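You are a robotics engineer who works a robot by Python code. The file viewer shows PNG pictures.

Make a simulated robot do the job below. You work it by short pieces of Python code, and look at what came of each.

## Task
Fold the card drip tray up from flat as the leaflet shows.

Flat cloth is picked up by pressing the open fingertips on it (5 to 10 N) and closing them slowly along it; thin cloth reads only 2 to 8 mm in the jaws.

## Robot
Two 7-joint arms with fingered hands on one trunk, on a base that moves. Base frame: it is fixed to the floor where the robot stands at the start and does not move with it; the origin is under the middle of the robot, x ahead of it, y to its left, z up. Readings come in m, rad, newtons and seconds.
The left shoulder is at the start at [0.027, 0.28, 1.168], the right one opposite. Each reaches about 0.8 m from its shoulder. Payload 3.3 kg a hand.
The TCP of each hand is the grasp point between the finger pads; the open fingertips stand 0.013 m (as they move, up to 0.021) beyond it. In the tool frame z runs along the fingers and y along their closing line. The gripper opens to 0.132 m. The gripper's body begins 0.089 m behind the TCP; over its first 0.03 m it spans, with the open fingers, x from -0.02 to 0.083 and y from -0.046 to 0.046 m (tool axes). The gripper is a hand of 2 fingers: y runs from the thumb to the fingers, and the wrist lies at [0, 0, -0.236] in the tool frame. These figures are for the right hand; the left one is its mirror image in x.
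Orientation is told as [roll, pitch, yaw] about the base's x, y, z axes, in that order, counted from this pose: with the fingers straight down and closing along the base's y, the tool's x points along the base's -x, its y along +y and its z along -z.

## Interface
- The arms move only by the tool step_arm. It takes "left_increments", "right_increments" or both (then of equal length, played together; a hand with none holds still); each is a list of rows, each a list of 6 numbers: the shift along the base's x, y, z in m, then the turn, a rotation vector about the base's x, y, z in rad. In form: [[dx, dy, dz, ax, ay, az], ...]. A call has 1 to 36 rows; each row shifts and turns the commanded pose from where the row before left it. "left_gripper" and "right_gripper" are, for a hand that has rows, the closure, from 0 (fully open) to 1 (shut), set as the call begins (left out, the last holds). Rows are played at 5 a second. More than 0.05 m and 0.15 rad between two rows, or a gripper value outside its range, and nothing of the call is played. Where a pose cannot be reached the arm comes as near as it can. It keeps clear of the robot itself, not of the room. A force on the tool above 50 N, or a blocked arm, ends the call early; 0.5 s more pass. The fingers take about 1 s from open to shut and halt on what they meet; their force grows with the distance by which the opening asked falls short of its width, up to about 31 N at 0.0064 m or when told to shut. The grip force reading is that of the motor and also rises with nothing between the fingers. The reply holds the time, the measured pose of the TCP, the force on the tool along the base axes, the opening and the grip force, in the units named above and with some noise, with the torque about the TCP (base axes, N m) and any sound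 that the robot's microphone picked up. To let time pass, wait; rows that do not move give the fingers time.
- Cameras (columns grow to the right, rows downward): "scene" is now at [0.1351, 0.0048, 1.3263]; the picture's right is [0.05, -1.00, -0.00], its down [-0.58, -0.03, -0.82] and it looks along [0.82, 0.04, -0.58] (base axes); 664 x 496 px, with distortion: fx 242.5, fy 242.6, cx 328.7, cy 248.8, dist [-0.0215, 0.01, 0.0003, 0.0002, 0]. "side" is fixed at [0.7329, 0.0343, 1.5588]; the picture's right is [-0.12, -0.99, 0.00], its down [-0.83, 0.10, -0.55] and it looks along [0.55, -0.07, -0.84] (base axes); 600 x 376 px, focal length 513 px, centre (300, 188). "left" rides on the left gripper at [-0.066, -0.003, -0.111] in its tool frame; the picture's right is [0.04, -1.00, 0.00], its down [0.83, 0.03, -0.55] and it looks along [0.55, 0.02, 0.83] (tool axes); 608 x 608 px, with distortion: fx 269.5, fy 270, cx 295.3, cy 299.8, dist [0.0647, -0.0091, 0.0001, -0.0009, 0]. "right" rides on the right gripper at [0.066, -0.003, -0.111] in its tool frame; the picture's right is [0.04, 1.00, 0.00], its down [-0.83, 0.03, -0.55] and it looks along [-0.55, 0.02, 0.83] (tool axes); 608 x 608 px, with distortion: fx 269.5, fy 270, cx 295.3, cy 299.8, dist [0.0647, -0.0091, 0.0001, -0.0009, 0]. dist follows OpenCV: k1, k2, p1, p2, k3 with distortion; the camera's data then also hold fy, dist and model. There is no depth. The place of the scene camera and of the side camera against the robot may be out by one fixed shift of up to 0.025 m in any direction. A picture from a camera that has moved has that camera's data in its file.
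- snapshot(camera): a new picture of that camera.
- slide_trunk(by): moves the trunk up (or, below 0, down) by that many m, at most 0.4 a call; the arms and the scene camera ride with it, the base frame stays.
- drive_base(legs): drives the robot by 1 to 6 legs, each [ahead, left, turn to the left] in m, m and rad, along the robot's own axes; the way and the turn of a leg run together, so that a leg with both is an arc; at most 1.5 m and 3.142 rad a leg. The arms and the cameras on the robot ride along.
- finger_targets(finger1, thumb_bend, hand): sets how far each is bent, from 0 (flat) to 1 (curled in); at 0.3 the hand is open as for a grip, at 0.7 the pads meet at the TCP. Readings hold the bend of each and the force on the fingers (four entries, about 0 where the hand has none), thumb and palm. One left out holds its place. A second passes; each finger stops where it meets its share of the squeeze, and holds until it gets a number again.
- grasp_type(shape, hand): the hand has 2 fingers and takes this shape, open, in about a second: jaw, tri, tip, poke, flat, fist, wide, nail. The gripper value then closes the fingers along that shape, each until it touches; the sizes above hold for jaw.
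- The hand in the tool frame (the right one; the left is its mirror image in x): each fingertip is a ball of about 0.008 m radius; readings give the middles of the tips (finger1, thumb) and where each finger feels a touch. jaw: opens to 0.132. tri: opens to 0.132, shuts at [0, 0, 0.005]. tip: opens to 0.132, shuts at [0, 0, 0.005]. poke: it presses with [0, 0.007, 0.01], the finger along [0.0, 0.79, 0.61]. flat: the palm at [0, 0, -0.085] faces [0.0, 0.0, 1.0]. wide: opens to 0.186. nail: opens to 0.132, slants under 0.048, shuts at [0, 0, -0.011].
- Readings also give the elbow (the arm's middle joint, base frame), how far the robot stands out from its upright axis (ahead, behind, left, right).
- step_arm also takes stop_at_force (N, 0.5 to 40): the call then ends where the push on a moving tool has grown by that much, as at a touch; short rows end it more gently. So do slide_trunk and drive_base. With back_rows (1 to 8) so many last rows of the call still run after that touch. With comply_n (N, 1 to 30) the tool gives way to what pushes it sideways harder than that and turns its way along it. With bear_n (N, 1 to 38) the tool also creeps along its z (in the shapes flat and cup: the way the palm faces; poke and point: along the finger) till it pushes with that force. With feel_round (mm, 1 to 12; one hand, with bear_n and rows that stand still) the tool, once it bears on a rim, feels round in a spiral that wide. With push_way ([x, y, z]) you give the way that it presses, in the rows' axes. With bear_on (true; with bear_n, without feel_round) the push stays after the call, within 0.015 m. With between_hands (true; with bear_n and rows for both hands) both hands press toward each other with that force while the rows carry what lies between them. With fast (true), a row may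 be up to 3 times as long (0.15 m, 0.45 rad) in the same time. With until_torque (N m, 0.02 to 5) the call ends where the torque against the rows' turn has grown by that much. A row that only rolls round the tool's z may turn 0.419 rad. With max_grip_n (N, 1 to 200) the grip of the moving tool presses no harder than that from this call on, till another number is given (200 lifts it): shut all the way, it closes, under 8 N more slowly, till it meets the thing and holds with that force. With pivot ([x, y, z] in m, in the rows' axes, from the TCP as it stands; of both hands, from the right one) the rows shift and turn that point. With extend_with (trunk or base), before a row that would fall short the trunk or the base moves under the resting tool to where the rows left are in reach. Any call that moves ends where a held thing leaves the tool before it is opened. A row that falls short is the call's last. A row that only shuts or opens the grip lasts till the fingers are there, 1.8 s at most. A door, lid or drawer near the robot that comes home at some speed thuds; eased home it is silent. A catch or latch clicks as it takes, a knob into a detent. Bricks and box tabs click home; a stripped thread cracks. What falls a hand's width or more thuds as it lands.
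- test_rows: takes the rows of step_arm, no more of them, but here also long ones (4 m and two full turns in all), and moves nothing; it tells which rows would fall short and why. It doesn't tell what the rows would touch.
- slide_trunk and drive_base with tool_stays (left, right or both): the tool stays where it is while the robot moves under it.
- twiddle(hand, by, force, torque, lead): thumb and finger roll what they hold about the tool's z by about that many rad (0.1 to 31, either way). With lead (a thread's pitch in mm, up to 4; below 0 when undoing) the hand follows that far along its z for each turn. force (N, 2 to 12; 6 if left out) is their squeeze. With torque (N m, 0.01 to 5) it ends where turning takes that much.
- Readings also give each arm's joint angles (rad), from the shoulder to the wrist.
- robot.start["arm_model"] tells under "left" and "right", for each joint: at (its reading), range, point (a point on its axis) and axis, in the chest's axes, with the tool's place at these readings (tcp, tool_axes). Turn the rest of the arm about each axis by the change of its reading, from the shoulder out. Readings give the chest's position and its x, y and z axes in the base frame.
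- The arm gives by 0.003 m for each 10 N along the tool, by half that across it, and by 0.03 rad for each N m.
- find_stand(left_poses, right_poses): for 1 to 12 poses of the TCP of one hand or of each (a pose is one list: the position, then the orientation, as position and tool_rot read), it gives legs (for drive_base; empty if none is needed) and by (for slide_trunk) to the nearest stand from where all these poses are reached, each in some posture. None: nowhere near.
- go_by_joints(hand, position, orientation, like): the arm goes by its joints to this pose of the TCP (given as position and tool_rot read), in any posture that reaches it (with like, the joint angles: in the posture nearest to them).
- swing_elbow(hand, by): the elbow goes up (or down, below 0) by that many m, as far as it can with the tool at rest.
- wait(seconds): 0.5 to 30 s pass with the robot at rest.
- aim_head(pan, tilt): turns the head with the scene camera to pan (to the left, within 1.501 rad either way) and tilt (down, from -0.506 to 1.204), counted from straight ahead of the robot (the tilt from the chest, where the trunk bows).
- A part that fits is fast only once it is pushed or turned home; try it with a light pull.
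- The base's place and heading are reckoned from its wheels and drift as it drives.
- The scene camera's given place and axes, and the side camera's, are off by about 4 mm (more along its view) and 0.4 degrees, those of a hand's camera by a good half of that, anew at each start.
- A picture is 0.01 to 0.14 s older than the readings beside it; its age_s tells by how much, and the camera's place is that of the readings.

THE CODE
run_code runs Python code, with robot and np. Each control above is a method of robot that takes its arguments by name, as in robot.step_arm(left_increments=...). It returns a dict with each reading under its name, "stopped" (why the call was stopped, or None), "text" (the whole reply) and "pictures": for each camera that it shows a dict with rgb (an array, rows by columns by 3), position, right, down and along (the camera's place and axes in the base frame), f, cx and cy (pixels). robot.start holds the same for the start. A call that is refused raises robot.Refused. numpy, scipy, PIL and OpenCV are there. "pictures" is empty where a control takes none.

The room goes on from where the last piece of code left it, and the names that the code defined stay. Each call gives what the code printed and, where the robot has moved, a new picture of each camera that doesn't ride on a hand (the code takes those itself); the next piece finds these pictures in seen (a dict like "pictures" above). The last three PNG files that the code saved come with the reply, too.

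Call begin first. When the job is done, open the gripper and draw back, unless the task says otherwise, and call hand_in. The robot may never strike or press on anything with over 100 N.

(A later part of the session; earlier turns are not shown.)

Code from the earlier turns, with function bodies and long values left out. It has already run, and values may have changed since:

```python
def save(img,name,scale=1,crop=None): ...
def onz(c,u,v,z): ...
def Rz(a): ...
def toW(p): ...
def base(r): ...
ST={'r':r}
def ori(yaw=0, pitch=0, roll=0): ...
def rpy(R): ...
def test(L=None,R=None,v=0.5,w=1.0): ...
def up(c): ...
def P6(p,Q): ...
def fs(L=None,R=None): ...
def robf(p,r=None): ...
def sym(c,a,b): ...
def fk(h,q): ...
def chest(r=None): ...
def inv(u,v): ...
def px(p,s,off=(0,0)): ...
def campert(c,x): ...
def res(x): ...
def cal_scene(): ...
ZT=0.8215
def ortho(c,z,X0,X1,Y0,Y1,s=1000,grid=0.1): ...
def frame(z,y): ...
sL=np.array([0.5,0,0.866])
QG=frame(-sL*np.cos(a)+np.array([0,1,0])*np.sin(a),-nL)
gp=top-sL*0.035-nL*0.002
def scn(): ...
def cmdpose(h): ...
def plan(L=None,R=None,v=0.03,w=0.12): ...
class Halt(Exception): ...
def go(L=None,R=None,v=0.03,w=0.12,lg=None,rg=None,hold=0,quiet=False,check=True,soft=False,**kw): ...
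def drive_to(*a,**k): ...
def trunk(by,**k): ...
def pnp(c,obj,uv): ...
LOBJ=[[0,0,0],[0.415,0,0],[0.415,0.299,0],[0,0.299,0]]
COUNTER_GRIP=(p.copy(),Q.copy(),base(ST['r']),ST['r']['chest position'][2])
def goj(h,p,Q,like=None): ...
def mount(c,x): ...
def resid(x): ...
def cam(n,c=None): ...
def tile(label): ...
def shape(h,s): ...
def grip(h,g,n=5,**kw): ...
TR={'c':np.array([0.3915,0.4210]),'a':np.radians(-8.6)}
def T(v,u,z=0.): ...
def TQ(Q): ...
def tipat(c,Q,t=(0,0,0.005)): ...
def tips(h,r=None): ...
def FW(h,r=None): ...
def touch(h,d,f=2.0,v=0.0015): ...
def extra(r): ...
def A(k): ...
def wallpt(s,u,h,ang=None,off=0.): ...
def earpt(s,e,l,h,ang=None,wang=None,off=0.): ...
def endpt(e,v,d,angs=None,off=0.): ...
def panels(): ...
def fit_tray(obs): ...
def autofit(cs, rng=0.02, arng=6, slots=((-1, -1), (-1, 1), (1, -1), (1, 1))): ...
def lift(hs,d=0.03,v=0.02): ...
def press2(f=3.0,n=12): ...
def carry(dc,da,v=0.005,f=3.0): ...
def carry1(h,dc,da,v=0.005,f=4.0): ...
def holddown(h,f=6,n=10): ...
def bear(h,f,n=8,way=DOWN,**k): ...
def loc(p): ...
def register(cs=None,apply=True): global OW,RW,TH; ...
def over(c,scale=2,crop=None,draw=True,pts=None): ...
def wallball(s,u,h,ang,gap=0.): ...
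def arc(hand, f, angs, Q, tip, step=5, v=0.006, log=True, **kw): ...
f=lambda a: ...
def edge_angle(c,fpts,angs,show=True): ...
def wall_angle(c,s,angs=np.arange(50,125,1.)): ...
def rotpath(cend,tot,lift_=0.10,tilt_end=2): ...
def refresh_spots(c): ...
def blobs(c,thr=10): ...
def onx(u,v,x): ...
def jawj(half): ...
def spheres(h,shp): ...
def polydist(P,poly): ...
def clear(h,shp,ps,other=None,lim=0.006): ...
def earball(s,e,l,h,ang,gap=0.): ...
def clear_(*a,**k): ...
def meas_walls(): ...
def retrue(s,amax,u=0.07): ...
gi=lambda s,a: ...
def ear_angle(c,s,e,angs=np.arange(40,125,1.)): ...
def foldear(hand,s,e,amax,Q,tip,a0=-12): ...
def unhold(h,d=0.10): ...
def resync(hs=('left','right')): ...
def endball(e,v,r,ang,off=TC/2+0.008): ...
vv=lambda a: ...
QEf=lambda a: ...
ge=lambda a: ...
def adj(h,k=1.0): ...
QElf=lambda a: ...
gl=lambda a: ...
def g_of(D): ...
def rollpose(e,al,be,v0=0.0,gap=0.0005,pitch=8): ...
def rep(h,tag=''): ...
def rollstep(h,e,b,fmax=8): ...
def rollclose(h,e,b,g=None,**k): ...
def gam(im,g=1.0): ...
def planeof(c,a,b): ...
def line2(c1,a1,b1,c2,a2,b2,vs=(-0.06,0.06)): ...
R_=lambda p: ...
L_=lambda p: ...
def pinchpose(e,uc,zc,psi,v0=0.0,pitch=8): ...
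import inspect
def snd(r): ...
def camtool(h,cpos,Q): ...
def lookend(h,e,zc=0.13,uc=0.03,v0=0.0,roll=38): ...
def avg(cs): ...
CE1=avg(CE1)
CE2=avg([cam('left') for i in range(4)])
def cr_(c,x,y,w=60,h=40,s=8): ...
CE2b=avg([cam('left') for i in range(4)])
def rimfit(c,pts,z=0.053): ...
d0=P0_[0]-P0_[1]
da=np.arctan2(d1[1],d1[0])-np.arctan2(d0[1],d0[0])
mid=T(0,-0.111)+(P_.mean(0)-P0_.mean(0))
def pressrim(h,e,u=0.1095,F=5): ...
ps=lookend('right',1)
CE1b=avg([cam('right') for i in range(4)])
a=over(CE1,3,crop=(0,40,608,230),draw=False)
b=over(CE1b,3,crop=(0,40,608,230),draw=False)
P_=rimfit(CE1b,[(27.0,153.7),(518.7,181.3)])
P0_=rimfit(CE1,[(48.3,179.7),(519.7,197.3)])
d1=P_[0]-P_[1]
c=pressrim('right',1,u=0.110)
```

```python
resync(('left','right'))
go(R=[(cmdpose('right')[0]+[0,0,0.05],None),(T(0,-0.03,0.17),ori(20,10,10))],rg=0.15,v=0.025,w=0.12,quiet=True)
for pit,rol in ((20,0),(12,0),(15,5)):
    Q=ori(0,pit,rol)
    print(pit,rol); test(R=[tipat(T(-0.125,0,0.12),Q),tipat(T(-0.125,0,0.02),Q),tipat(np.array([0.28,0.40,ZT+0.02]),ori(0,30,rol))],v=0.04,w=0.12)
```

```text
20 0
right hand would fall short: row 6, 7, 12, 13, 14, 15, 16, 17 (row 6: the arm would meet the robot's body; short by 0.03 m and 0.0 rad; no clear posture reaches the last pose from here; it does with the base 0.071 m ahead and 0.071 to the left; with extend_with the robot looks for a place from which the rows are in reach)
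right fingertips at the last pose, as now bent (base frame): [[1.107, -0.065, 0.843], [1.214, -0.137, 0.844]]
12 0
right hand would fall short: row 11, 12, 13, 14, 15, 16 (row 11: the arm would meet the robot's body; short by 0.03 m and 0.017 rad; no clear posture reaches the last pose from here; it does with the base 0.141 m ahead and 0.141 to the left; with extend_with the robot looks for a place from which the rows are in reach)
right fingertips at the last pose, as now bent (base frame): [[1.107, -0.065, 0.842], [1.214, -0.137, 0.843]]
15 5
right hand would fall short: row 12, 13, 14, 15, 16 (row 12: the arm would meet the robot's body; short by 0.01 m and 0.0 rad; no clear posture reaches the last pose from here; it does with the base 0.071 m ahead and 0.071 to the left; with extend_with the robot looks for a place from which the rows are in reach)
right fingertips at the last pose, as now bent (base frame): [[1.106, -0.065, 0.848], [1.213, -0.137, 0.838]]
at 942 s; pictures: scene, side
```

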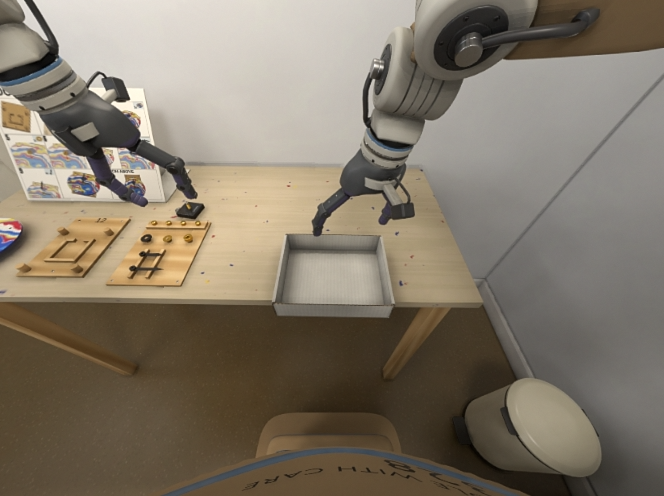

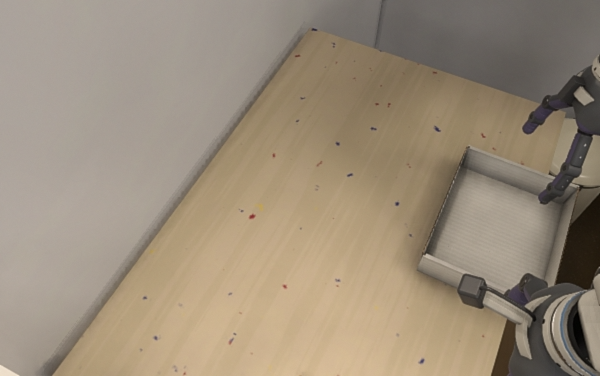

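```python
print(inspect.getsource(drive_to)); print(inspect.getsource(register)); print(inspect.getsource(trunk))
go(L=(np.array([-0.10,0.72,1.08]),ori(0,10,-5)),lg=0.6,v=0.03,quiet=True)
go(R=(T(0,-0.12,0.2),ori(0,15,5)),v=0.03,quiet=True)
print(base(ST['r']))
```

```text
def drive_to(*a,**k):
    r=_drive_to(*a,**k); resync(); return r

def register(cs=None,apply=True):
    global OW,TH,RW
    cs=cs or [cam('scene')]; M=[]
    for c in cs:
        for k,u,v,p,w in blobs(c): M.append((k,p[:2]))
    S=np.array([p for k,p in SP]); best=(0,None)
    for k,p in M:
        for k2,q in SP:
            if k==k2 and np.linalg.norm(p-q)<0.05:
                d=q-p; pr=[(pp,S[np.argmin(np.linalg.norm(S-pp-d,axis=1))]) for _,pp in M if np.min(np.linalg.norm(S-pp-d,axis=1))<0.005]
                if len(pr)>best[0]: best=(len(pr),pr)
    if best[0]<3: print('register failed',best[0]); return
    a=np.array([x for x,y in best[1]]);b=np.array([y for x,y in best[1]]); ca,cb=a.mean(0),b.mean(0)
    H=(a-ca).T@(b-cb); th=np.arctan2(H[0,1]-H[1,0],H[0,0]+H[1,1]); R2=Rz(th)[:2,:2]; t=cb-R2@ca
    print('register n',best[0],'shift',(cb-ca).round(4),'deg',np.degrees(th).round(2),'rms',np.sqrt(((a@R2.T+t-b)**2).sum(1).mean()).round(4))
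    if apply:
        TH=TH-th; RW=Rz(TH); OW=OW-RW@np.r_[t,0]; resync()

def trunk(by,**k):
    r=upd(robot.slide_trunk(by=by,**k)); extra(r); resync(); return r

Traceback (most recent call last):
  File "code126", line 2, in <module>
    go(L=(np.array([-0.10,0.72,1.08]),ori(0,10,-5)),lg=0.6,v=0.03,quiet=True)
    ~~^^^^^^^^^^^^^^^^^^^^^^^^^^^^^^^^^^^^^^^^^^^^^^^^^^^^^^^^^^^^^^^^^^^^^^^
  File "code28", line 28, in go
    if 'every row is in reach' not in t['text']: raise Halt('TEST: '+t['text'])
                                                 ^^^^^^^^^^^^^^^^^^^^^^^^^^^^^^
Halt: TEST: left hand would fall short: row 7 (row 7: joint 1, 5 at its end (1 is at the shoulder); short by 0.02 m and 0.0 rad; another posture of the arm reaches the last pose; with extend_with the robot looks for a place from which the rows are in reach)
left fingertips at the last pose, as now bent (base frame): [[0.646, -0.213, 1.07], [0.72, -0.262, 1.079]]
at 942 s; pictures: scene, side
```

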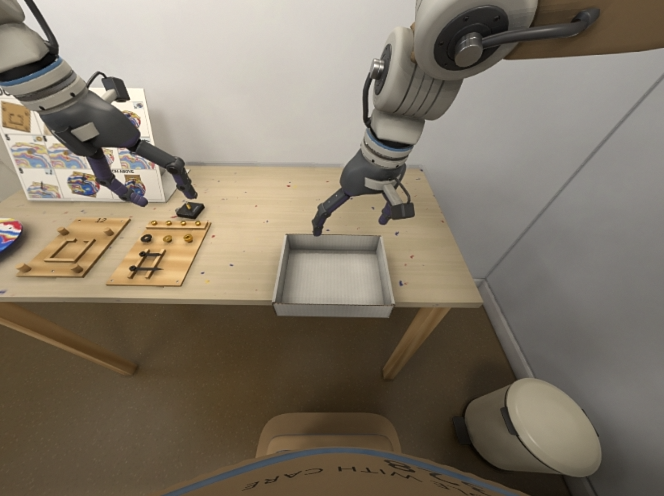

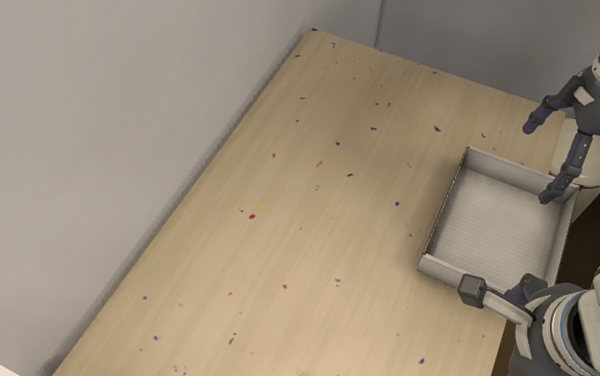

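```python
go(L=(np.array([-0.03,0.66,1.05]),ori(0,30,-5)),lg=0.6,v=0.03,quiet=True)
go(R=(T(0,-0.12,0.2),ori(0,15,5)),v=0.03,quiet=True)
drive_to(-0.38,0.50,0); print(base(ST['r']))
register()
Q=ori(0,20,0)
test(R=[tipat(T(0.04,0,0.12),Q),tipat(T(0.04,0,0.022),Q),tipat(T(0.25,0.03,0.022),ori(0,28,0))],v=0.04,w=0.12)
test(R=[tipat(T(-0.125,0,0.12),Q),tipat(T(-0.125,0,0.02),Q),tipat(np.array([0.28,0.40,ZT+0.02]),ori(0,35,0))],v=0.04,w=0.12)
```

```text
base (array([-0.3797,  0.496 ]), np.float64(0.008038424151384005)) None
(array([-0.3797,  0.4959]), np.float64(0.008038424151384005))
register n 12 shift [ 0.0017 -0.0003] deg -0.16 rms 0.0018
right hand would fall short: row 12 (row 12: joint 3 at its end (1 is at the shoulder); short by 0.02 m and 0.017 rad; another posture of the arm reaches the last pose; with extend_with the robot looks for a place from which the rows are in reach)
right fingertips at the last pose, as now bent (base frame): [[1.136, -0.066, 0.843], [1.243, -0.138, 0.844]]
right hand would fall short: row 7 (row 7: the arm would meet the robot's body; short by 0.033 m and 0.0 rad; another posture of the arm reaches the last pose; with extend_with the robot looks for a place from which the rows are in reach)
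right fingertips at the last pose, as now bent (base frame): [[1.103, -0.065, 0.841], [1.21, -0.137, 0.842]]
at 949 s; pictures: scene, side
```

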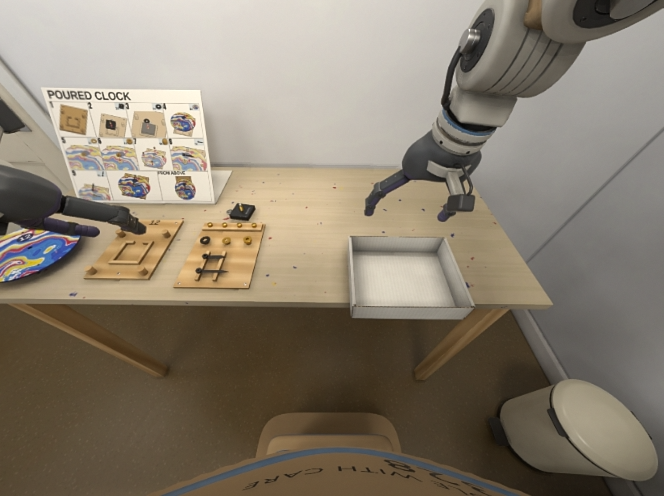

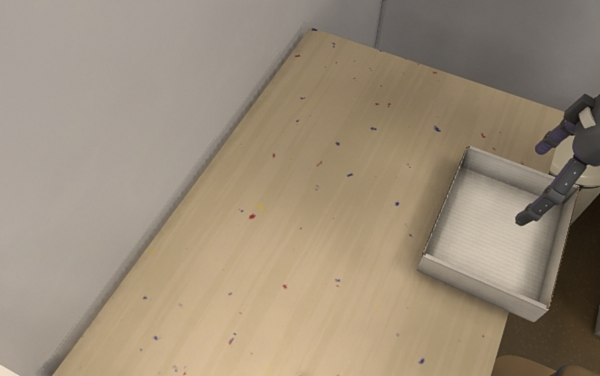

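```python
Q=ori(0,22,0)
go(R=[tipat(T(0.04,0,0.12),Q)],v=0.025,quiet=True)
go(R=[tipat(T(0.05,0,0.020),Q)],v=0.01,stop_at_force=3,hold=2); print(loc(tips('right')).round(4))
r=go(R=[tipat(T(0.20,0.02,0.020),ori(0,30,0))],v=0.005,stop_at_force=3,hold=2); print(loc(tips('right')).round(4)); rep('right')
c=cam('right'); save(over(c,1.2,draw=False),'r.png')
```

```text
r p[0.0963 0.3467 0.8467] z[ 0.37  0.   -0.93] y[-0.01  1.    0.  ] F[ 0.7  0.1 -0.2] op0.1104 gf0.1 ff[0.0, 0.0, 0.0, 0.0] el[-0.07  0.18  1.23]
 t 955.4 stopped None {}
[[ 0.0494  0.0667  0.0205]
 [ 0.0503 -0.0619  0.0214]]
 r p[0.2477 0.3645 0.845 ] z[ 0.49 -0.   -0.87] y[-0.  1. -0.] F[-0.9  0.4  0.3] op0.1104 gf0.0 ff[0.0, 0.2, 0.0, 0.0] el[-0.06  0.25  1.17]
 t 962.2 stopped None {}
[[ 0.2016  0.0856  0.0188]
 [ 0.2016 -0.043   0.0202]]
 F [-0.9  0.4  0.3] ff [0.0, 0.0] op 0.1104 tips [[0.0856, 0.0188], [-0.043, 0.0202]] | other [ 0.8 -0.5 -0.2] []
at 962 s; pictures: scene, side, r.png
```

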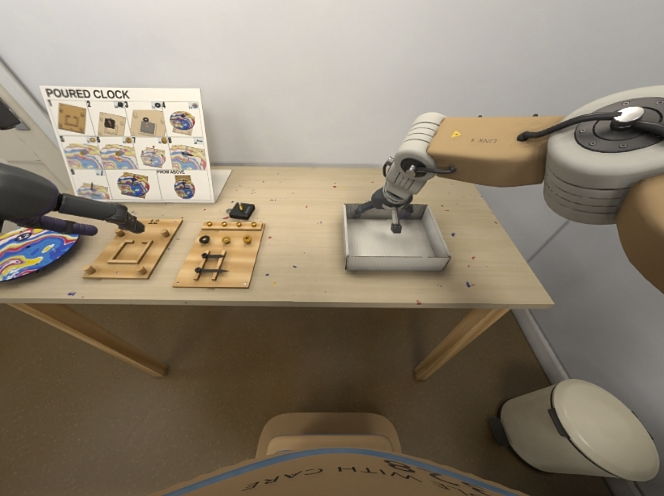

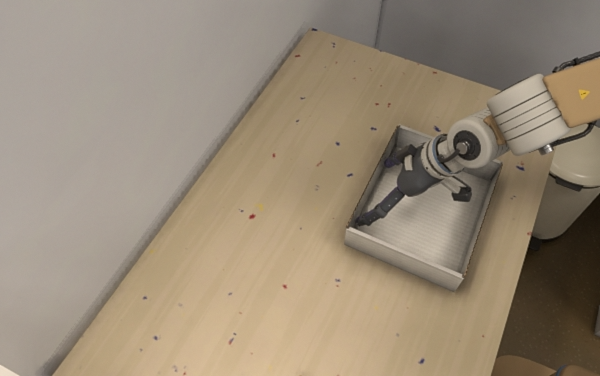

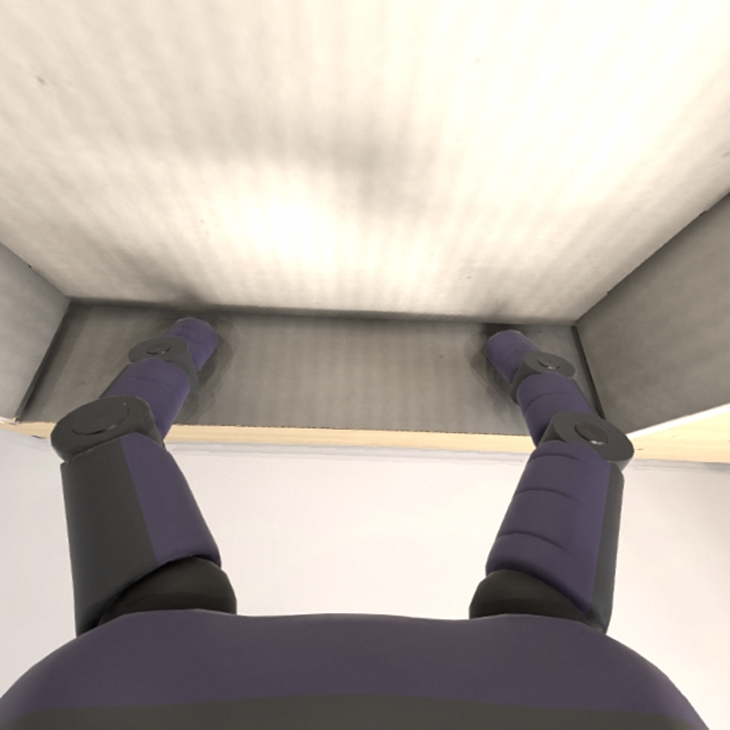

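```python
tp=tips('right').mean(0); TR['c']=np.array([tp[0]-0.0825,0.357]); TR['a']=0.0; print(TR)
Q=ori(0,22,0)
go(R=[tipat(T(0.05,0.005,0.025),ori(0,28,0)),tipat(T(0.04,0.0,0.11),ori(0,25,0))],v=0.012,quiet=True)
go(R=[tipat(T(-0.13,0.0,0.11),Q)],v=0.025,quiet=True)
go(R=[tipat(T(-0.13,0,0.02),Q)],v=0.01,stop_at_force=3,hold=1)
c=cam('right'); save(over(c,1.2,draw=False),'r.png')
test(R=[tipat(np.array([0.275,0.40,ZT+0.02]),ori(0,35,0))],v=0.03,w=0.12)
```

```text
{'c': array([0.1675, 0.357 ]), 'a': 0.0}
 r p[0.0385 0.358  0.8449] z[ 0.38 -0.   -0.93] y[-0.01  1.   -0.  ] F[ 0.2  0.4 -0.2] op0.1104 gf0.0 ff[0.0, 0.0, 0.0, 0.0] el[-0.07  0.19  1.23]
 t 970.8 stopped None {}
every row is in reach
right fingertips at the last pose, as now bent (base frame): [[1.101, -0.068, 0.84], [1.208, -0.14, 0.841]]
at 971 s; pictures: scene, side, r.png
```

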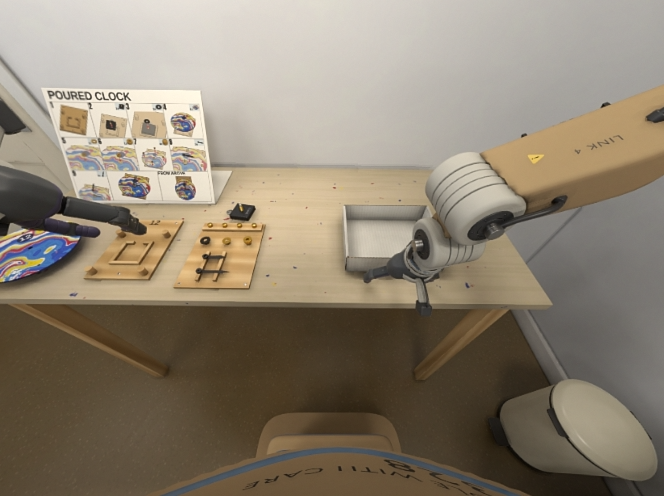

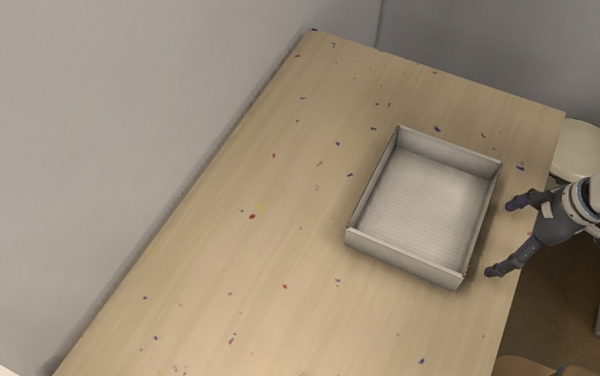

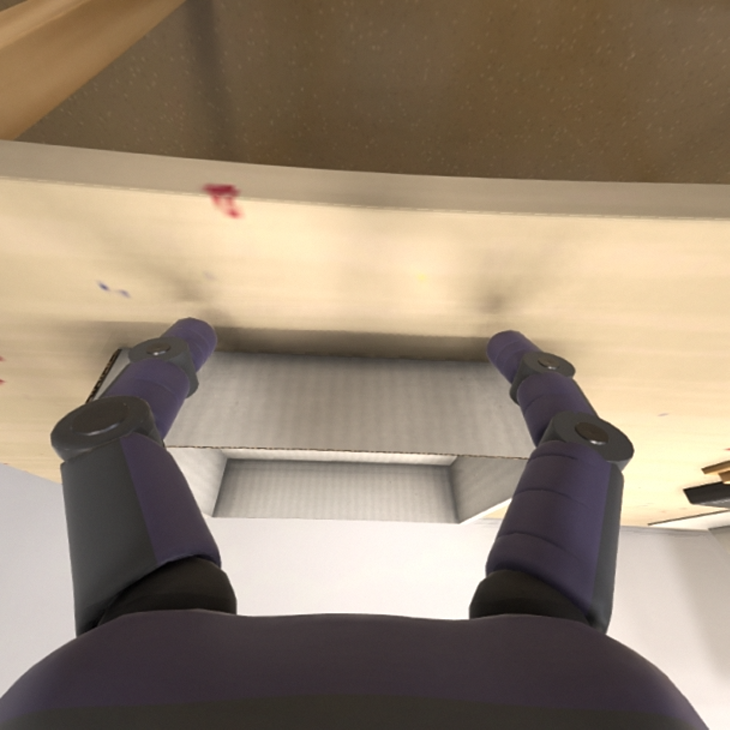

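```python
r=go(R=[tipat(np.array([0.06,0.357,ZT+0.018]),ori(0,24,0)),tipat(np.array([0.275,0.405,ZT+0.02]),ori(0,35,0))],v=0.005,stop_at_force=3,hold=2)
tp=tips('right'); print(tp.round(4))
r=go(R=[tipat(np.array([0.24,0.40,ZT+0.03]),ori(0,33,0)),tipat(np.array([0.18,0.38,ZT+0.16]),ori(0,30,0))],v=0.015,quiet=True)
c=cam('right'); save(over(c,1.2,draw=False),'r.png')
```

```text
r p[0.2761 0.4083 0.8447] z[ 0.57 -0.01 -0.82] y[ 0.  1. -0.] F[-0.3  0.1 -0.1] op0.1104 gf0.1 ff[0.1, 0.1, 0.1, 0.0] el[-0.07  0.3   1.14]
 t 982.3 stopped None {}
  !! off right [ 0.004   0.0033 -0.0009] 0.007
[[0.2794 0.4722 0.8401]
 [0.278  0.3436 0.8417]]
  !! off right [ 0.0036  0.0005 -0.0026] 0.003
at 986 s; pictures: scene, side, r.png
```

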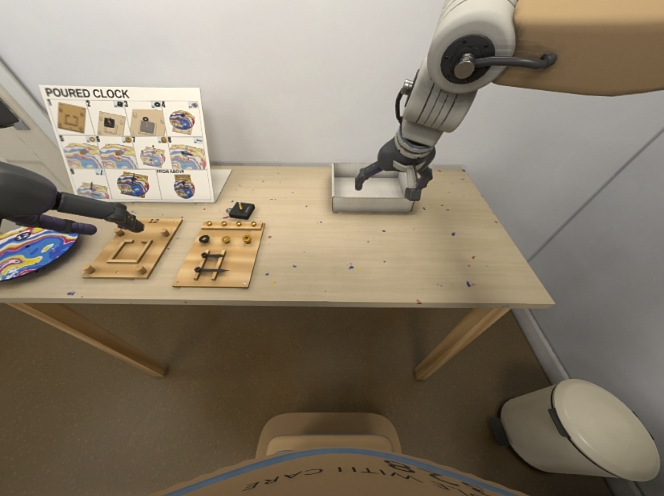

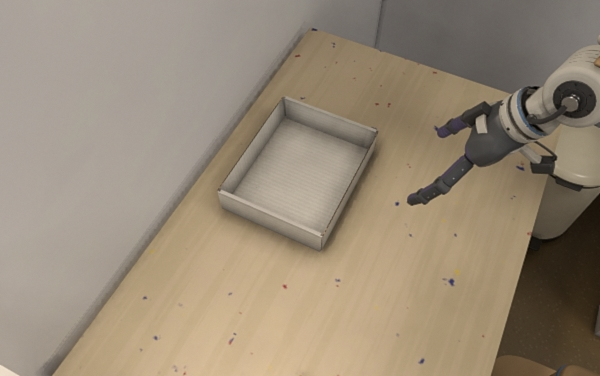

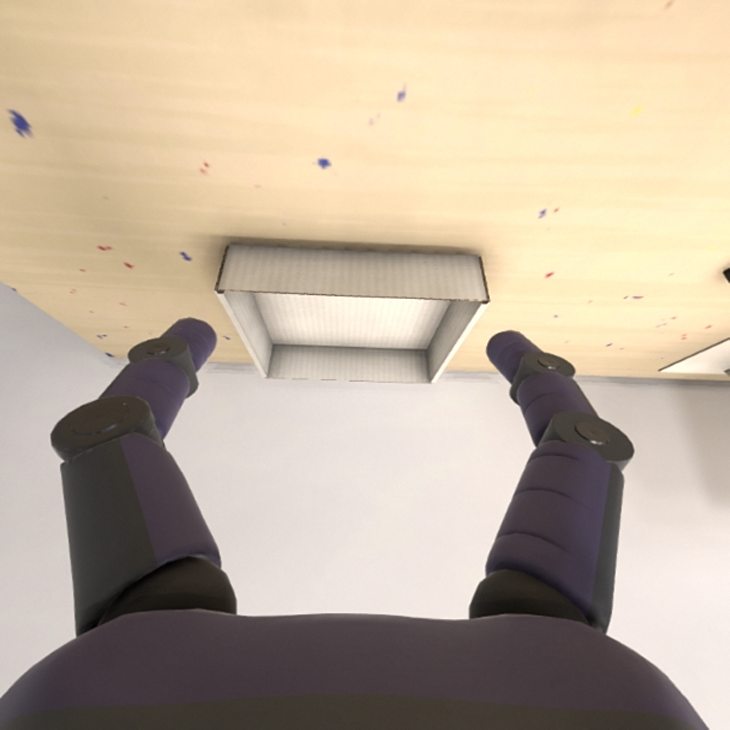

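```python
go(R=(np.array([0.02,0.26,1.05]),ori(0,25,10)),v=0.03,quiet=True)
drive_to(-0.205,0.43,0); register()
S_=avg([cam('side') for i in range(3)]); C_=avg([cam('scene') for i in range(3)])
save(over(S_,4,crop=(200,80,400,270),draw=False),'s.png'); save(over(C_,5,crop=(260,160,420,280),draw=False),'c.png')
print(ST['r']['text'])
```

```text
!! off right [ 0.0048  0.0028 -0.0024] 0.004
base (array([-0.2055,  0.4305]), np.float64(0.0053115038787552304)) None
register n 15 shift [-0.0019  0.0015] deg 0.02 rms 0.0014
t: 992.1
left_position: [0.7955, -0.0193, 1.0516]
left_tool_rot: [-0.1, -0.521, 1.035]
left_wrist_force: [0.2, 0.0, -0.1]
left_mean force: [0.07, 0.18, -0.1]
left_moment: [-0.04, 0.0, -0.01]
left_opening: 0.0531
left_finger_force: 0.1
left_shape: jaw
left_bend: [0.54, 0.53]
left_finger forces: [0.0, 0.1, 0.0, 0.0, 0.0, 0.1]
left_fingertips: [[-0.0001, 0.0347, 0.0047], [-0.0001, -0.0353, 0.0035]]
left_joint angles: [2.717, 1.042, -1.977, 2.487, -1.332, 0.265, -1.676]
left_elbow: [0.4871, -0.1081, 1.2974]
right_position: [1.281, -0.2832, 1.0483]
right_tool_rot: [0.197, -0.428, 0.902]
right_wrist_force: [0.5, 0.4, 0.2]
right_mean force: [-0.46, -0.09, 0.3]
right_moment: [-0.01, 0.01, -0.01]
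right_opening: 0.1104
right_finger_force: 0.1
right_shape: jaw
right_bend: [0.36, 0.37]
right_finger forces: [0.0, 0.0, 0.0, 0.0, 0.0, 0.1]
right_fingertips: [[-0.0002, 0.0639, 0.0053], [0.0002, -0.0647, 0.0039]]
right_joint angles: [2.431, 0.808, -1.829, 2.222, -1.267, 0.241, 1.51]
right_elbow: [1.3551, -0.5935, 1.3063]
trunk travel left (down, up): [-0.43, 0.331]
robot x, y, heading: [0.8624, -0.4889, 0.989]
stands out: [0.415, 0.309, 0.586, 0.538]
chest position: [0.8667, -0.4788, 1.149]
chest axes: [[0.5491, 0.8347, -0.0428], [-0.8354, 0.5496, -0.0003], [0.0233, 0.0359, 0.9991]]
head pan, tilt: [-0.002, 0.85]
at 992 s; pictures: scene, side, s.png, c.png
```

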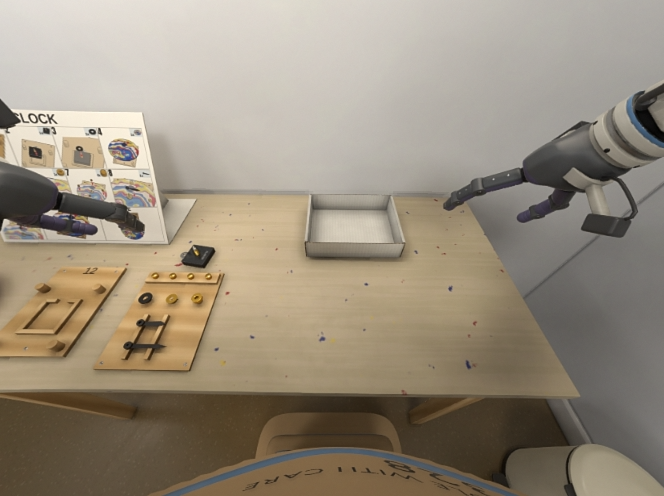

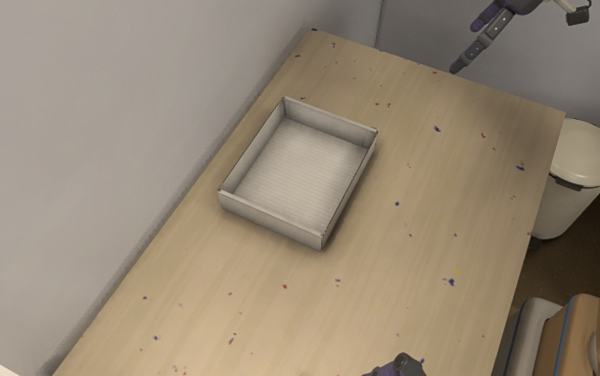

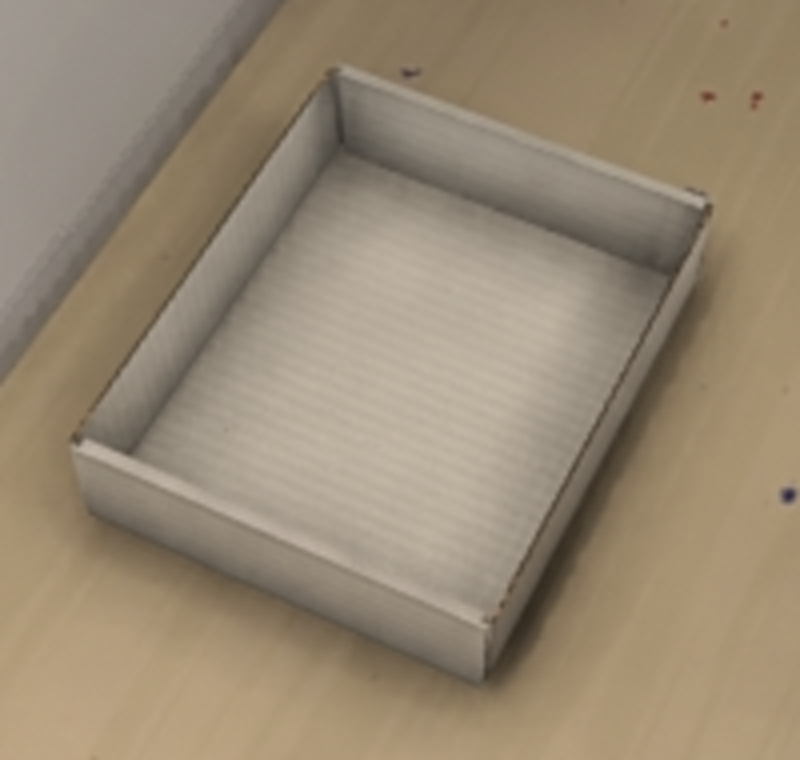

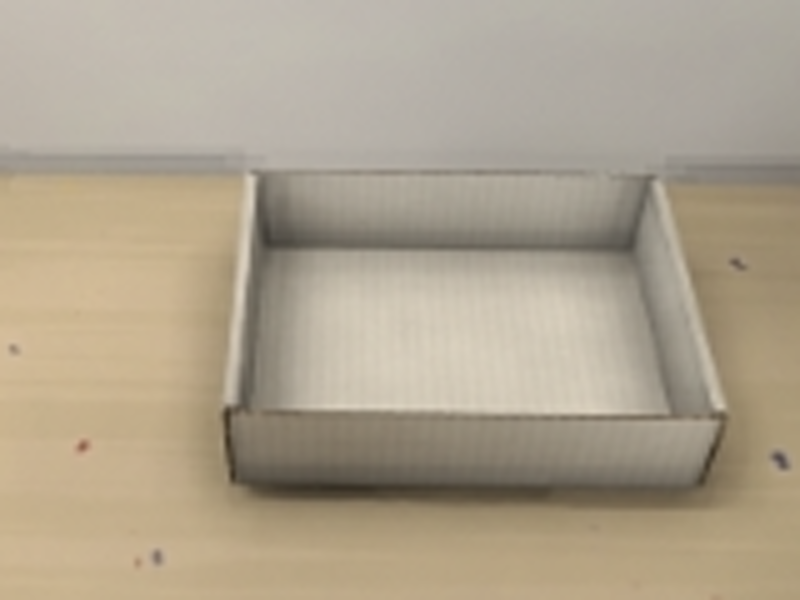

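```python
sp=[((x+0.5)/4-0.5+200,(y+0.5)/4-0.5+80) for x,y in [(334,68),(710,206),(488,626),(73,442)]]
cp=[((x+0.5)/5-0.5+260,(y+0.5)/5-0.5+160) for x,y in [(658,177),(726,414),(226,407),(248,172)]]
A_=rimfit(S_,sp,0.052); B_=rimfit(C_,cp,0.052); print(A_.round(4)); print(B_.round(4))
M_=A_; TR['c']=M_.mean(0)[:2]; d=(M_[0]-M_[1])+(M_[3]-M_[2]); TR['a']=np.arctan2(d[1],d[0]); print(TR,np.degrees(TR['a']))
print(loc(A_).round(4))
ps=lookend('left',-1,zc=0.135); ps=(ps[0],TQ(ps[1]))
test(L=[(T(-0.1,0.1,0.2),ori(30,15,-20)),(ps[0]+[0,0,0.06],ps[1]),ps],v=0.04,w=0.14)
```

```text
[[0.4699 0.2687 0.8735]
 [0.2863 0.2684 0.8735]
 [0.2865 0.4979 0.8735]
 [0.471  0.4961 0.8735]]
[[0.4691 0.2675 0.8735]
 [0.2879 0.2662 0.8735]
 [0.2904 0.4975 0.8735]
 [0.4711 0.4977 0.8735]]
{'c': array([0.3784, 0.3828]), 'a': np.float64(-0.0043782305040337526)} -0.25085412961656917
[[ 0.092  -0.1137  0.052 ]
 [-0.0916 -0.1147  0.052 ]
 [-0.0924  0.1147  0.052 ]
 [ 0.092   0.1137  0.052 ]]
left hand would fall short: row 12, 13, 14, 15, 16, 17 (row 12: the arm would meet the robot's body; short by 0.017 m and 0.07 rad; no clear posture reaches the last pose from here; it does with the base 0.2 m ahead and 0.0 to the left; with extend_with the robot looks for a place from which the rows are in reach)
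left fingertips at the last pose, as now bent (base frame): [[1.336, -0.143, 0.906], [1.374, -0.085, 0.906]]
at 992 s; pictures: scene, side
```

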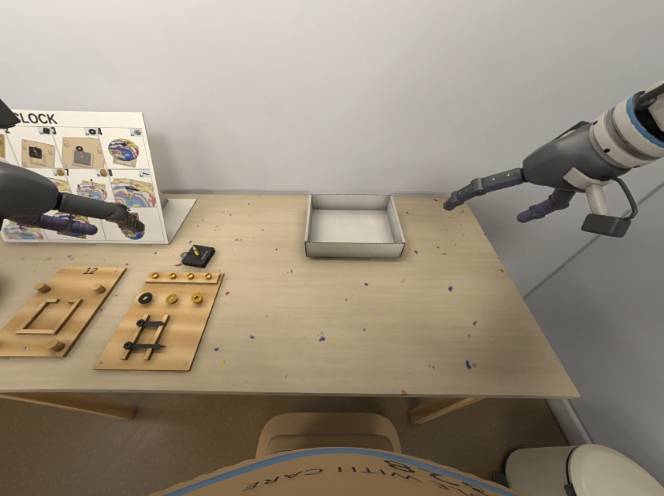

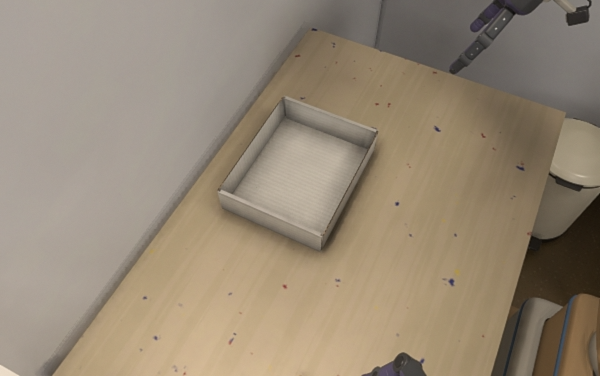

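```python
for yaw in (-60,-50,-40):
    Q=Rz(np.radians(yaw))@ori(180,38,0)
    ps=camtool('left',T(-0.03,-0.025,0.135),Q); print(yaw,loc(ps[0][None]).round(3))
    test(L=[(T(-0.12,0.1,0.2),ori(60,25,-15)),(ps[0]+[0,0,0.06],ps[1]),ps],v=0.04,w=0.14)
for yaw in (60,50):
    Q=Rz(np.radians(yaw))@ori(0,38,0)
    ps=camtool('right',T(-0.03,0.025,0.135),Q); print(yaw,loc(ps[0][None]).round(3))
    test(R=[(ps[0]+[0,0,0.06],ps[1]),ps],v=0.04,w=0.14)
```

```text
-60 [[ 0.028 -0.13   0.088]]
left hand would fall short: row 14, 15, 16, 17 (row 14: the arm would meet the robot's body; short by 0.023 m and 0.087 rad; no clear posture reaches the last pose from here; it does with the base 0.071 m ahead and -0.071 to the left; with extend_with the robot looks for a place from which the rows are in reach)
left fingertips at the last pose, as now bent (base frame): [[1.353, -0.11, 0.906], [1.357, -0.041, 0.907]]
-50 [[ 0.045 -0.119  0.088]]
left hand would fall short: row 15, 16, 17, 18 (row 15: the arm would meet the robot's body; short by 0.03 m and 0.14 rad; no clear posture reaches the last pose from here; it does with the base 0.071 m ahead and -0.071 to the left; with extend_with the robot looks for a place from which the rows are in reach)
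left fingertips at the last pose, as now bent (base frame): [[1.359, -0.088, 0.906], [1.351, -0.02, 0.907]]
-40 [[ 0.061 -0.104  0.088]]
left hand would fall short: row 15, 16, 17, 18, 19 (row 15: the arm would meet the robot's body; short by 0.009 m and 0.052 rad; no clear posture reaches the last pose from here; it does with the base 0.071 m ahead and -0.071 to the left; with extend_with the robot looks for a place from which the rows are in reach)
left fingertips at the last pose, as now bent (base frame): [[1.361, -0.066, 0.906], [1.341, 0.0, 0.907]]
60 [[0.027 0.131 0.088]]
right hand would fall short: row 10 (row 10: the arm would meet the robot's body; short by 0.013 m and 0.035 rad; no clear posture reaches the last pose from here; it does with the base 0.1 m ahead and 0.0 to the left; it does with the tool turned by [0.227, -0.052, -0.122] rad about the base axes; with extend_with the robot looks for a place from which the rows are in reach)
right fingertips at the last pose, as now bent (base frame): [[1.076, 0.043, 0.904], [1.192, 0.1, 0.905]]
50 [[0.045 0.119 0.088]]
right hand would fall short: row 10 (row 10: the arm would meet the robot's body; short by 0.015 m and 0.035 rad; no clear posture reaches the last pose from here; it does with the base 0.1 m ahead and 0.0 to the left; it does with the tool turned by [0.227, -0.087, -0.122] rad about the base axes; with extend_with the robot looks for a place from which the rows are in reach)
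right fingertips at the last pose, as now bent (base frame): [[1.091, 0.062, 0.904], [1.215, 0.098, 0.905]]
at 992 s; pictures: scene, side
```

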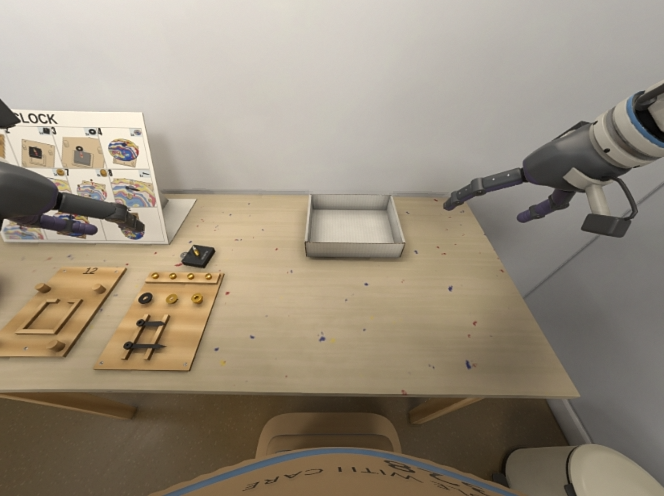

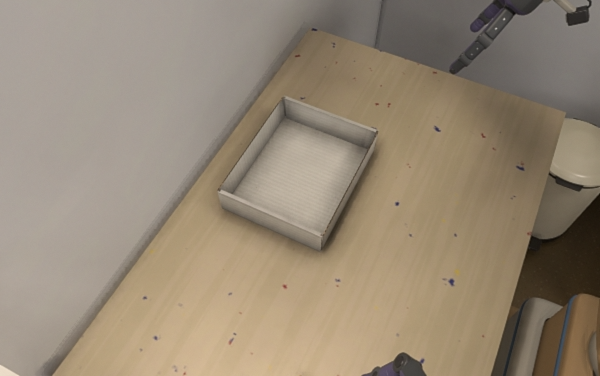

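```python
def press1(h,e,Qp,u=0.110,F=5):
    k=h[0].upper(); resync((h,))
    go(**{k:tipat(T(0,e*u,0.12),Qp),h[0]+'g':0.9},v=0.025,hold=2,quiet=True)
    go(**{k:tipat(T(0,e*u,0.08),Qp)},v=0.008,hold=3,quiet=True,stop_at_force=3)
    for i in range(2):
        tp=tips(h); d=T(0,e*u,0.070)-tp[np.argmin(tp[:,2])]
        go(**{k:(cmdpose(h)[0]+d,None)},v=0.002,hold=3,quiet=True)
    rep(h,'above'); c0=avg([cam(h) for i in range(2)])
    r=touch(h,[0,0,-0.014],f=3,v=0.001); rep(h)
    for i in range(5):
        r=go(**{k:(cmdpose(h)[0]+[0,0,-0.0007],None)},v=0.0008,hold=3,quiet=True,check=False,soft=True); rep(h,i)
        if FW(h)[2]>F: break
    c=avg([cam('side') for i in range(2)]); c1=cam(h)
    go(**{k:(cmdpose(h)[0]+[0,0,0.012],None)},v=0.001,hold=3,quiet=True,check=False,soft=True); rep(h,'off')
    go(**{k:(cmdpose(h)[0]+[0,0,0.05],None)},v=0.01,hold=1,quiet=True)
    return c,c1
for h,e,Qp in (('right',-1,ori(90,20,5)),('left',1,ori(90,20,-5))):
    test(**{h[0].upper():[tipat(T(0,e*0.11,0.12),Qp),tipat(T(0,e*0.11,0.06),Qp)]},v=0.04,w=0.14)
```

```text
every row is in reach
right fingertips at the last pose, as now bent (base frame): [[1.285, -0.137, 0.859], [1.355, -0.039, 0.904]]
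every row is in reach
left fingertips at the last pose, as now bent (base frame): [[1.121, 0.008, 0.87], [1.155, 0.062, 0.895]]
at 992 s; pictures: scene, side
```

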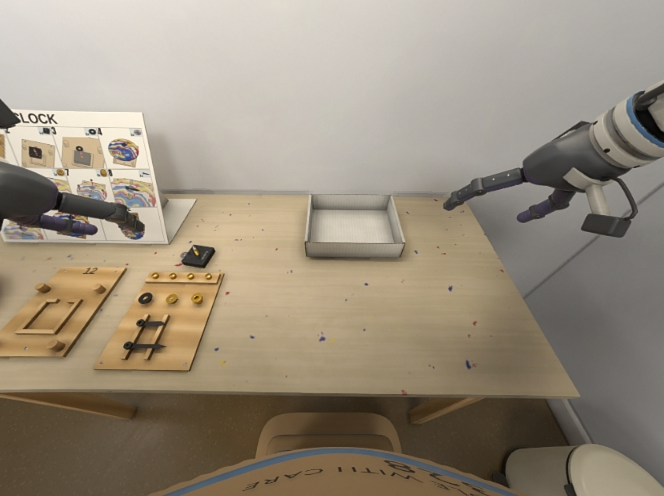

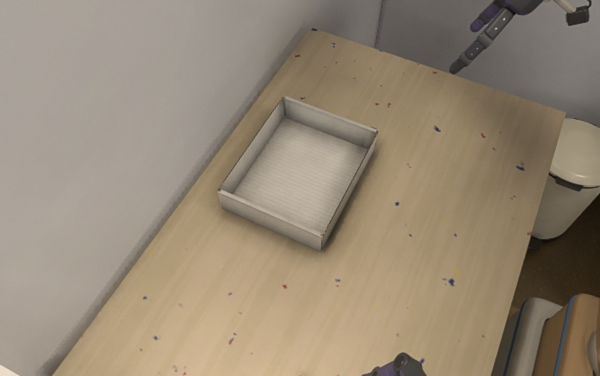

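```python
c,c1=press1('right',-1,ori(90,20,5))
save(over(c,4,crop=(240,40,440,200),draw=False),'s.png'); save(over(c1,1.5,draw=False),'r.png')
go(R=(np.array([0.2,0.2,1.05]),ori(20,25,10)),v=0.025,quiet=True)
```

```text
above F [ 0.3 -0.1  0.6] ff [0.0, 0.0] op 0.0137 tips [[-0.1114, 0.0693], [-0.1116, 0.0798]] | other [-0.  -0.5  0.7] []
  >> stopped in row 14 (right hand): force
 touch right tips [[0.3764 0.2722 0.8819]
 [0.4041 0.2713 0.8925]] F [-0.1  0.4  1.5]
 F [-0.1  0.4  1.5] ff [1.7, 0.0] op 0.0126 tips [[-0.1106, 0.0604], [-0.1114, 0.071]] | other [ 0.1 -0.4 -0.2] []
0 F [ 1.1 -0.1  2.9] ff [3.2, 0.0] op 0.0127 tips [[-0.1106, 0.0602], [-0.1114, 0.0709]] | other [-0.4 -0.1  0.1] []
1 F [ 0.4 -0.6  6.1] ff [5.4, 0.1] op 0.0139 tips [[-0.1105, 0.0601], [-0.1114, 0.0708]] | other [ 0.6 -0.1  0.7] []
off F [0.2 0.1 0.1] ff [0.0, 0.0] op 0.0139 tips [[-0.1099, 0.0716], [-0.1105, 0.0829]] | other [-0.3 -0.3 -1.1] []
at 1015 s; pictures: scene, side, s.png, r.png
```

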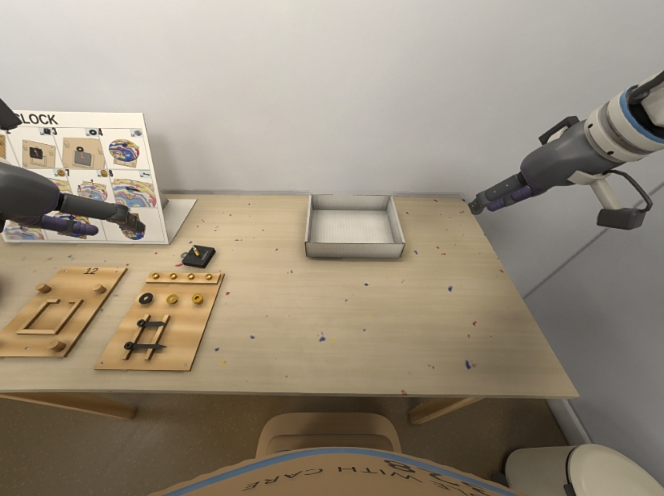

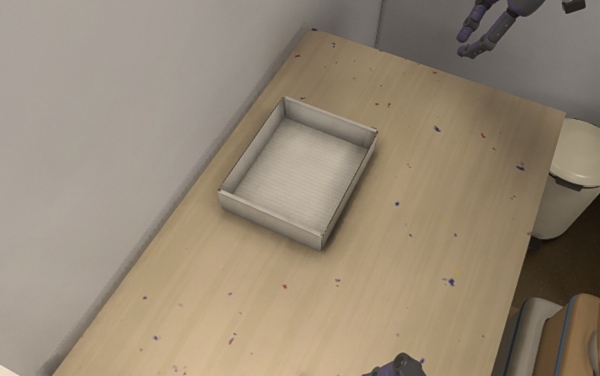

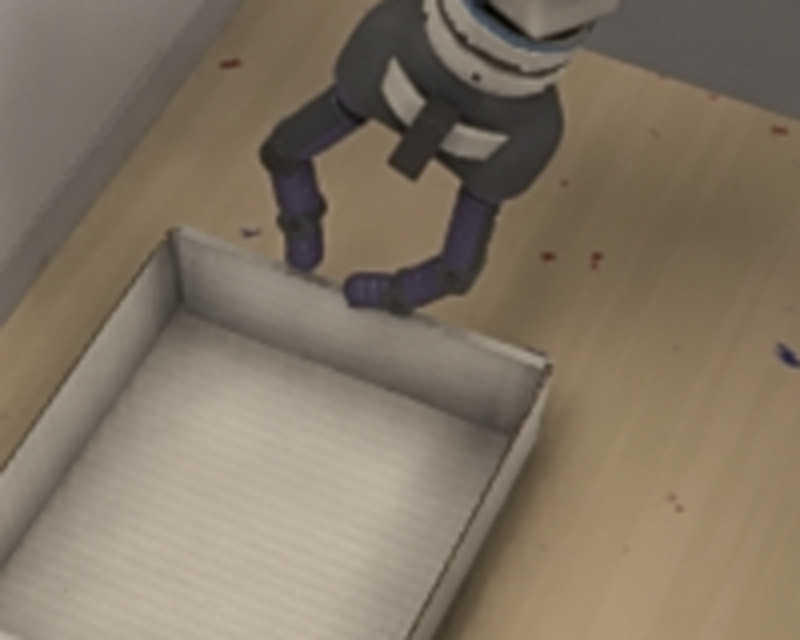

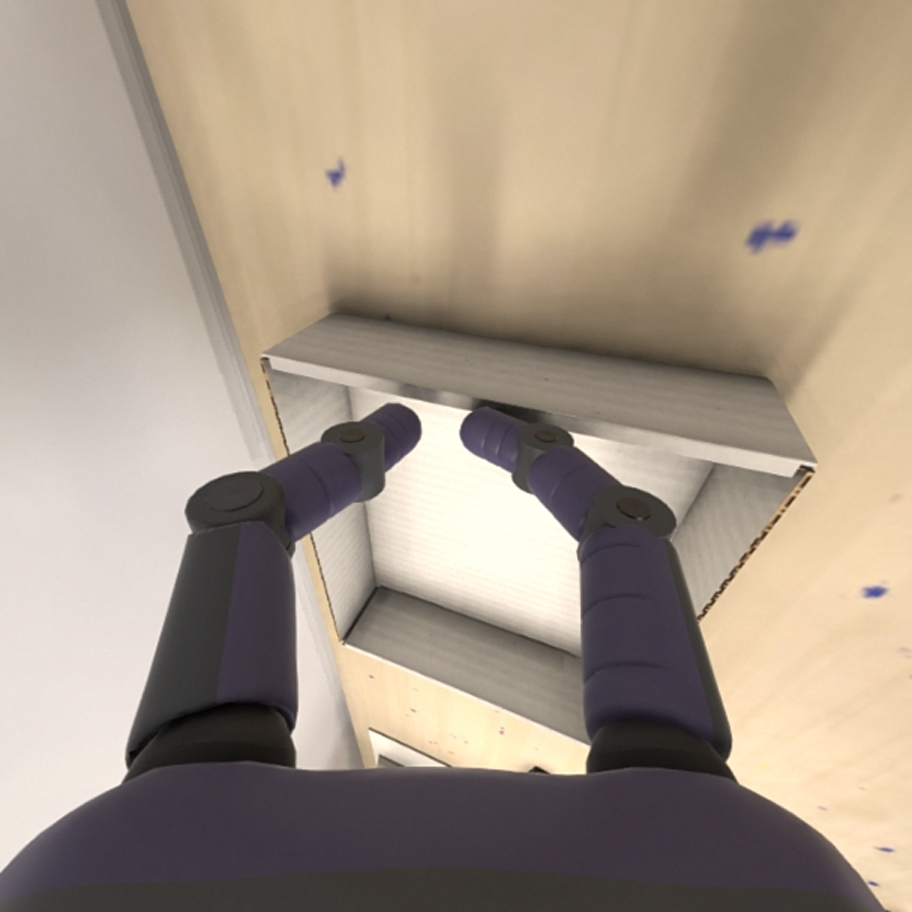

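```python
go(L=(np.array([0.22,0.58,1.03]),ori(45,25,-5)),v=0.025,quiet=True)
c,c1=press1('left',1,ori(90,20,-5))
save(over(c1,1.5,draw=False),'l.png')
go(L=[(np.array([0.25,0.56,1.03]),ori(45,25,-5)),(np.array([0.16,0.70,1.05]),ori(0,30,-5))],lg=0.6,v=0.025,quiet=True)
print(COUNTER_GRIP); print(QG.round(3)); print(gp,sL); print(LOBJ)
```

```text
!! off left [0.002  0.0034 0.0006] 0.004
  !! off left [-0.0014 -0.0048 -0.0006] 0.004
  !! off left [-0.002  -0.0038 -0.0003] 0.003
  !! off left [-0.0003 -0.0037 -0.0027] 0.003
above F [-0.2 -0.2 -0.6] ff [0.0, 0.0] op 0.0136 tips [[0.1111, 0.0719], [0.1128, 0.0823]] | other [ 0.8 -0.3 -0.6] []
  >> stopped in row 15 (left hand): force
 touch left tips [[0.3794 0.4934 0.882 ]
 [0.4067 0.495  0.8924]] F [-0.6  1.3  1.5]
 F [-0.6  1.3  1.5] ff [1.8, 0.0] op 0.0142 tips [[0.1107, 0.0605], [0.1124, 0.0709]] | other [ 0.2  0.5 -0.1] []
0 F [-0.1  0.7  3.1] ff [2.8, 0.1] op 0.0141 tips [[0.1102, 0.0603], [0.1119, 0.0707]] | other [-0.4 -0.1 -0.3] []
1 F [-0.4  0.8  4.8] ff [4.6, 0.1] op 0.0133 tips [[0.1104, 0.0627], [0.1121, 0.0731]] | other [ 0.7  0.6 -0.3] []
  !! off left [-0.0015  0.0001  0.0042] 0.003
2 F [-0.4  1.2  4.9] ff [5.4, 0.0] op 0.0132 tips [[0.1104, 0.0624], [0.1124, 0.073]] | other [-0.5 -0.2  0.3] []
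  !! off left [-0.001   0.0001  0.0048] 0.002
3 F [-0.5 -0.5  7.6] ff [8.2, 0.0] op 0.0143 tips [[0.1108, 0.0616], [0.1124, 0.0729]] | other [-0.4 -0.7  0. ] []
off F [-0.5 -0.2  0.2] ff [0.0, 0.0] op 0.0134 tips [[0.1113, 0.0662], [0.1132, 0.0788]] | other [-0.5  0.2 -0.7] []
  !! off left [-0.0046  0.0027 -0.0001] 0.004
(array([-0.8045, -0.0672,  1.1404]), array([[ 0.8233, -0.0399,  0.5662],
       [-0.3891, -0.7659,  0.5118],
       [ 0.4132, -0.6417, -0.6461]]), (array([-0.7051,  0.327 ]), np.float64(-1.6001110273767962)), 1.4158)
[[ 0.287  0.866 -0.41 ]
 [ 0.819 -0.     0.574]
 [ 0.497 -0.5   -0.709]]
[0.1472 0.4445 1.0537] [0.5   0.    0.866]
[[0, 0, 0], [0.415, 0, 0], [0.415, 0.299, 0], [0, 0.299, 0]]
at 1044 s; pictures: scene, side, l.png
```

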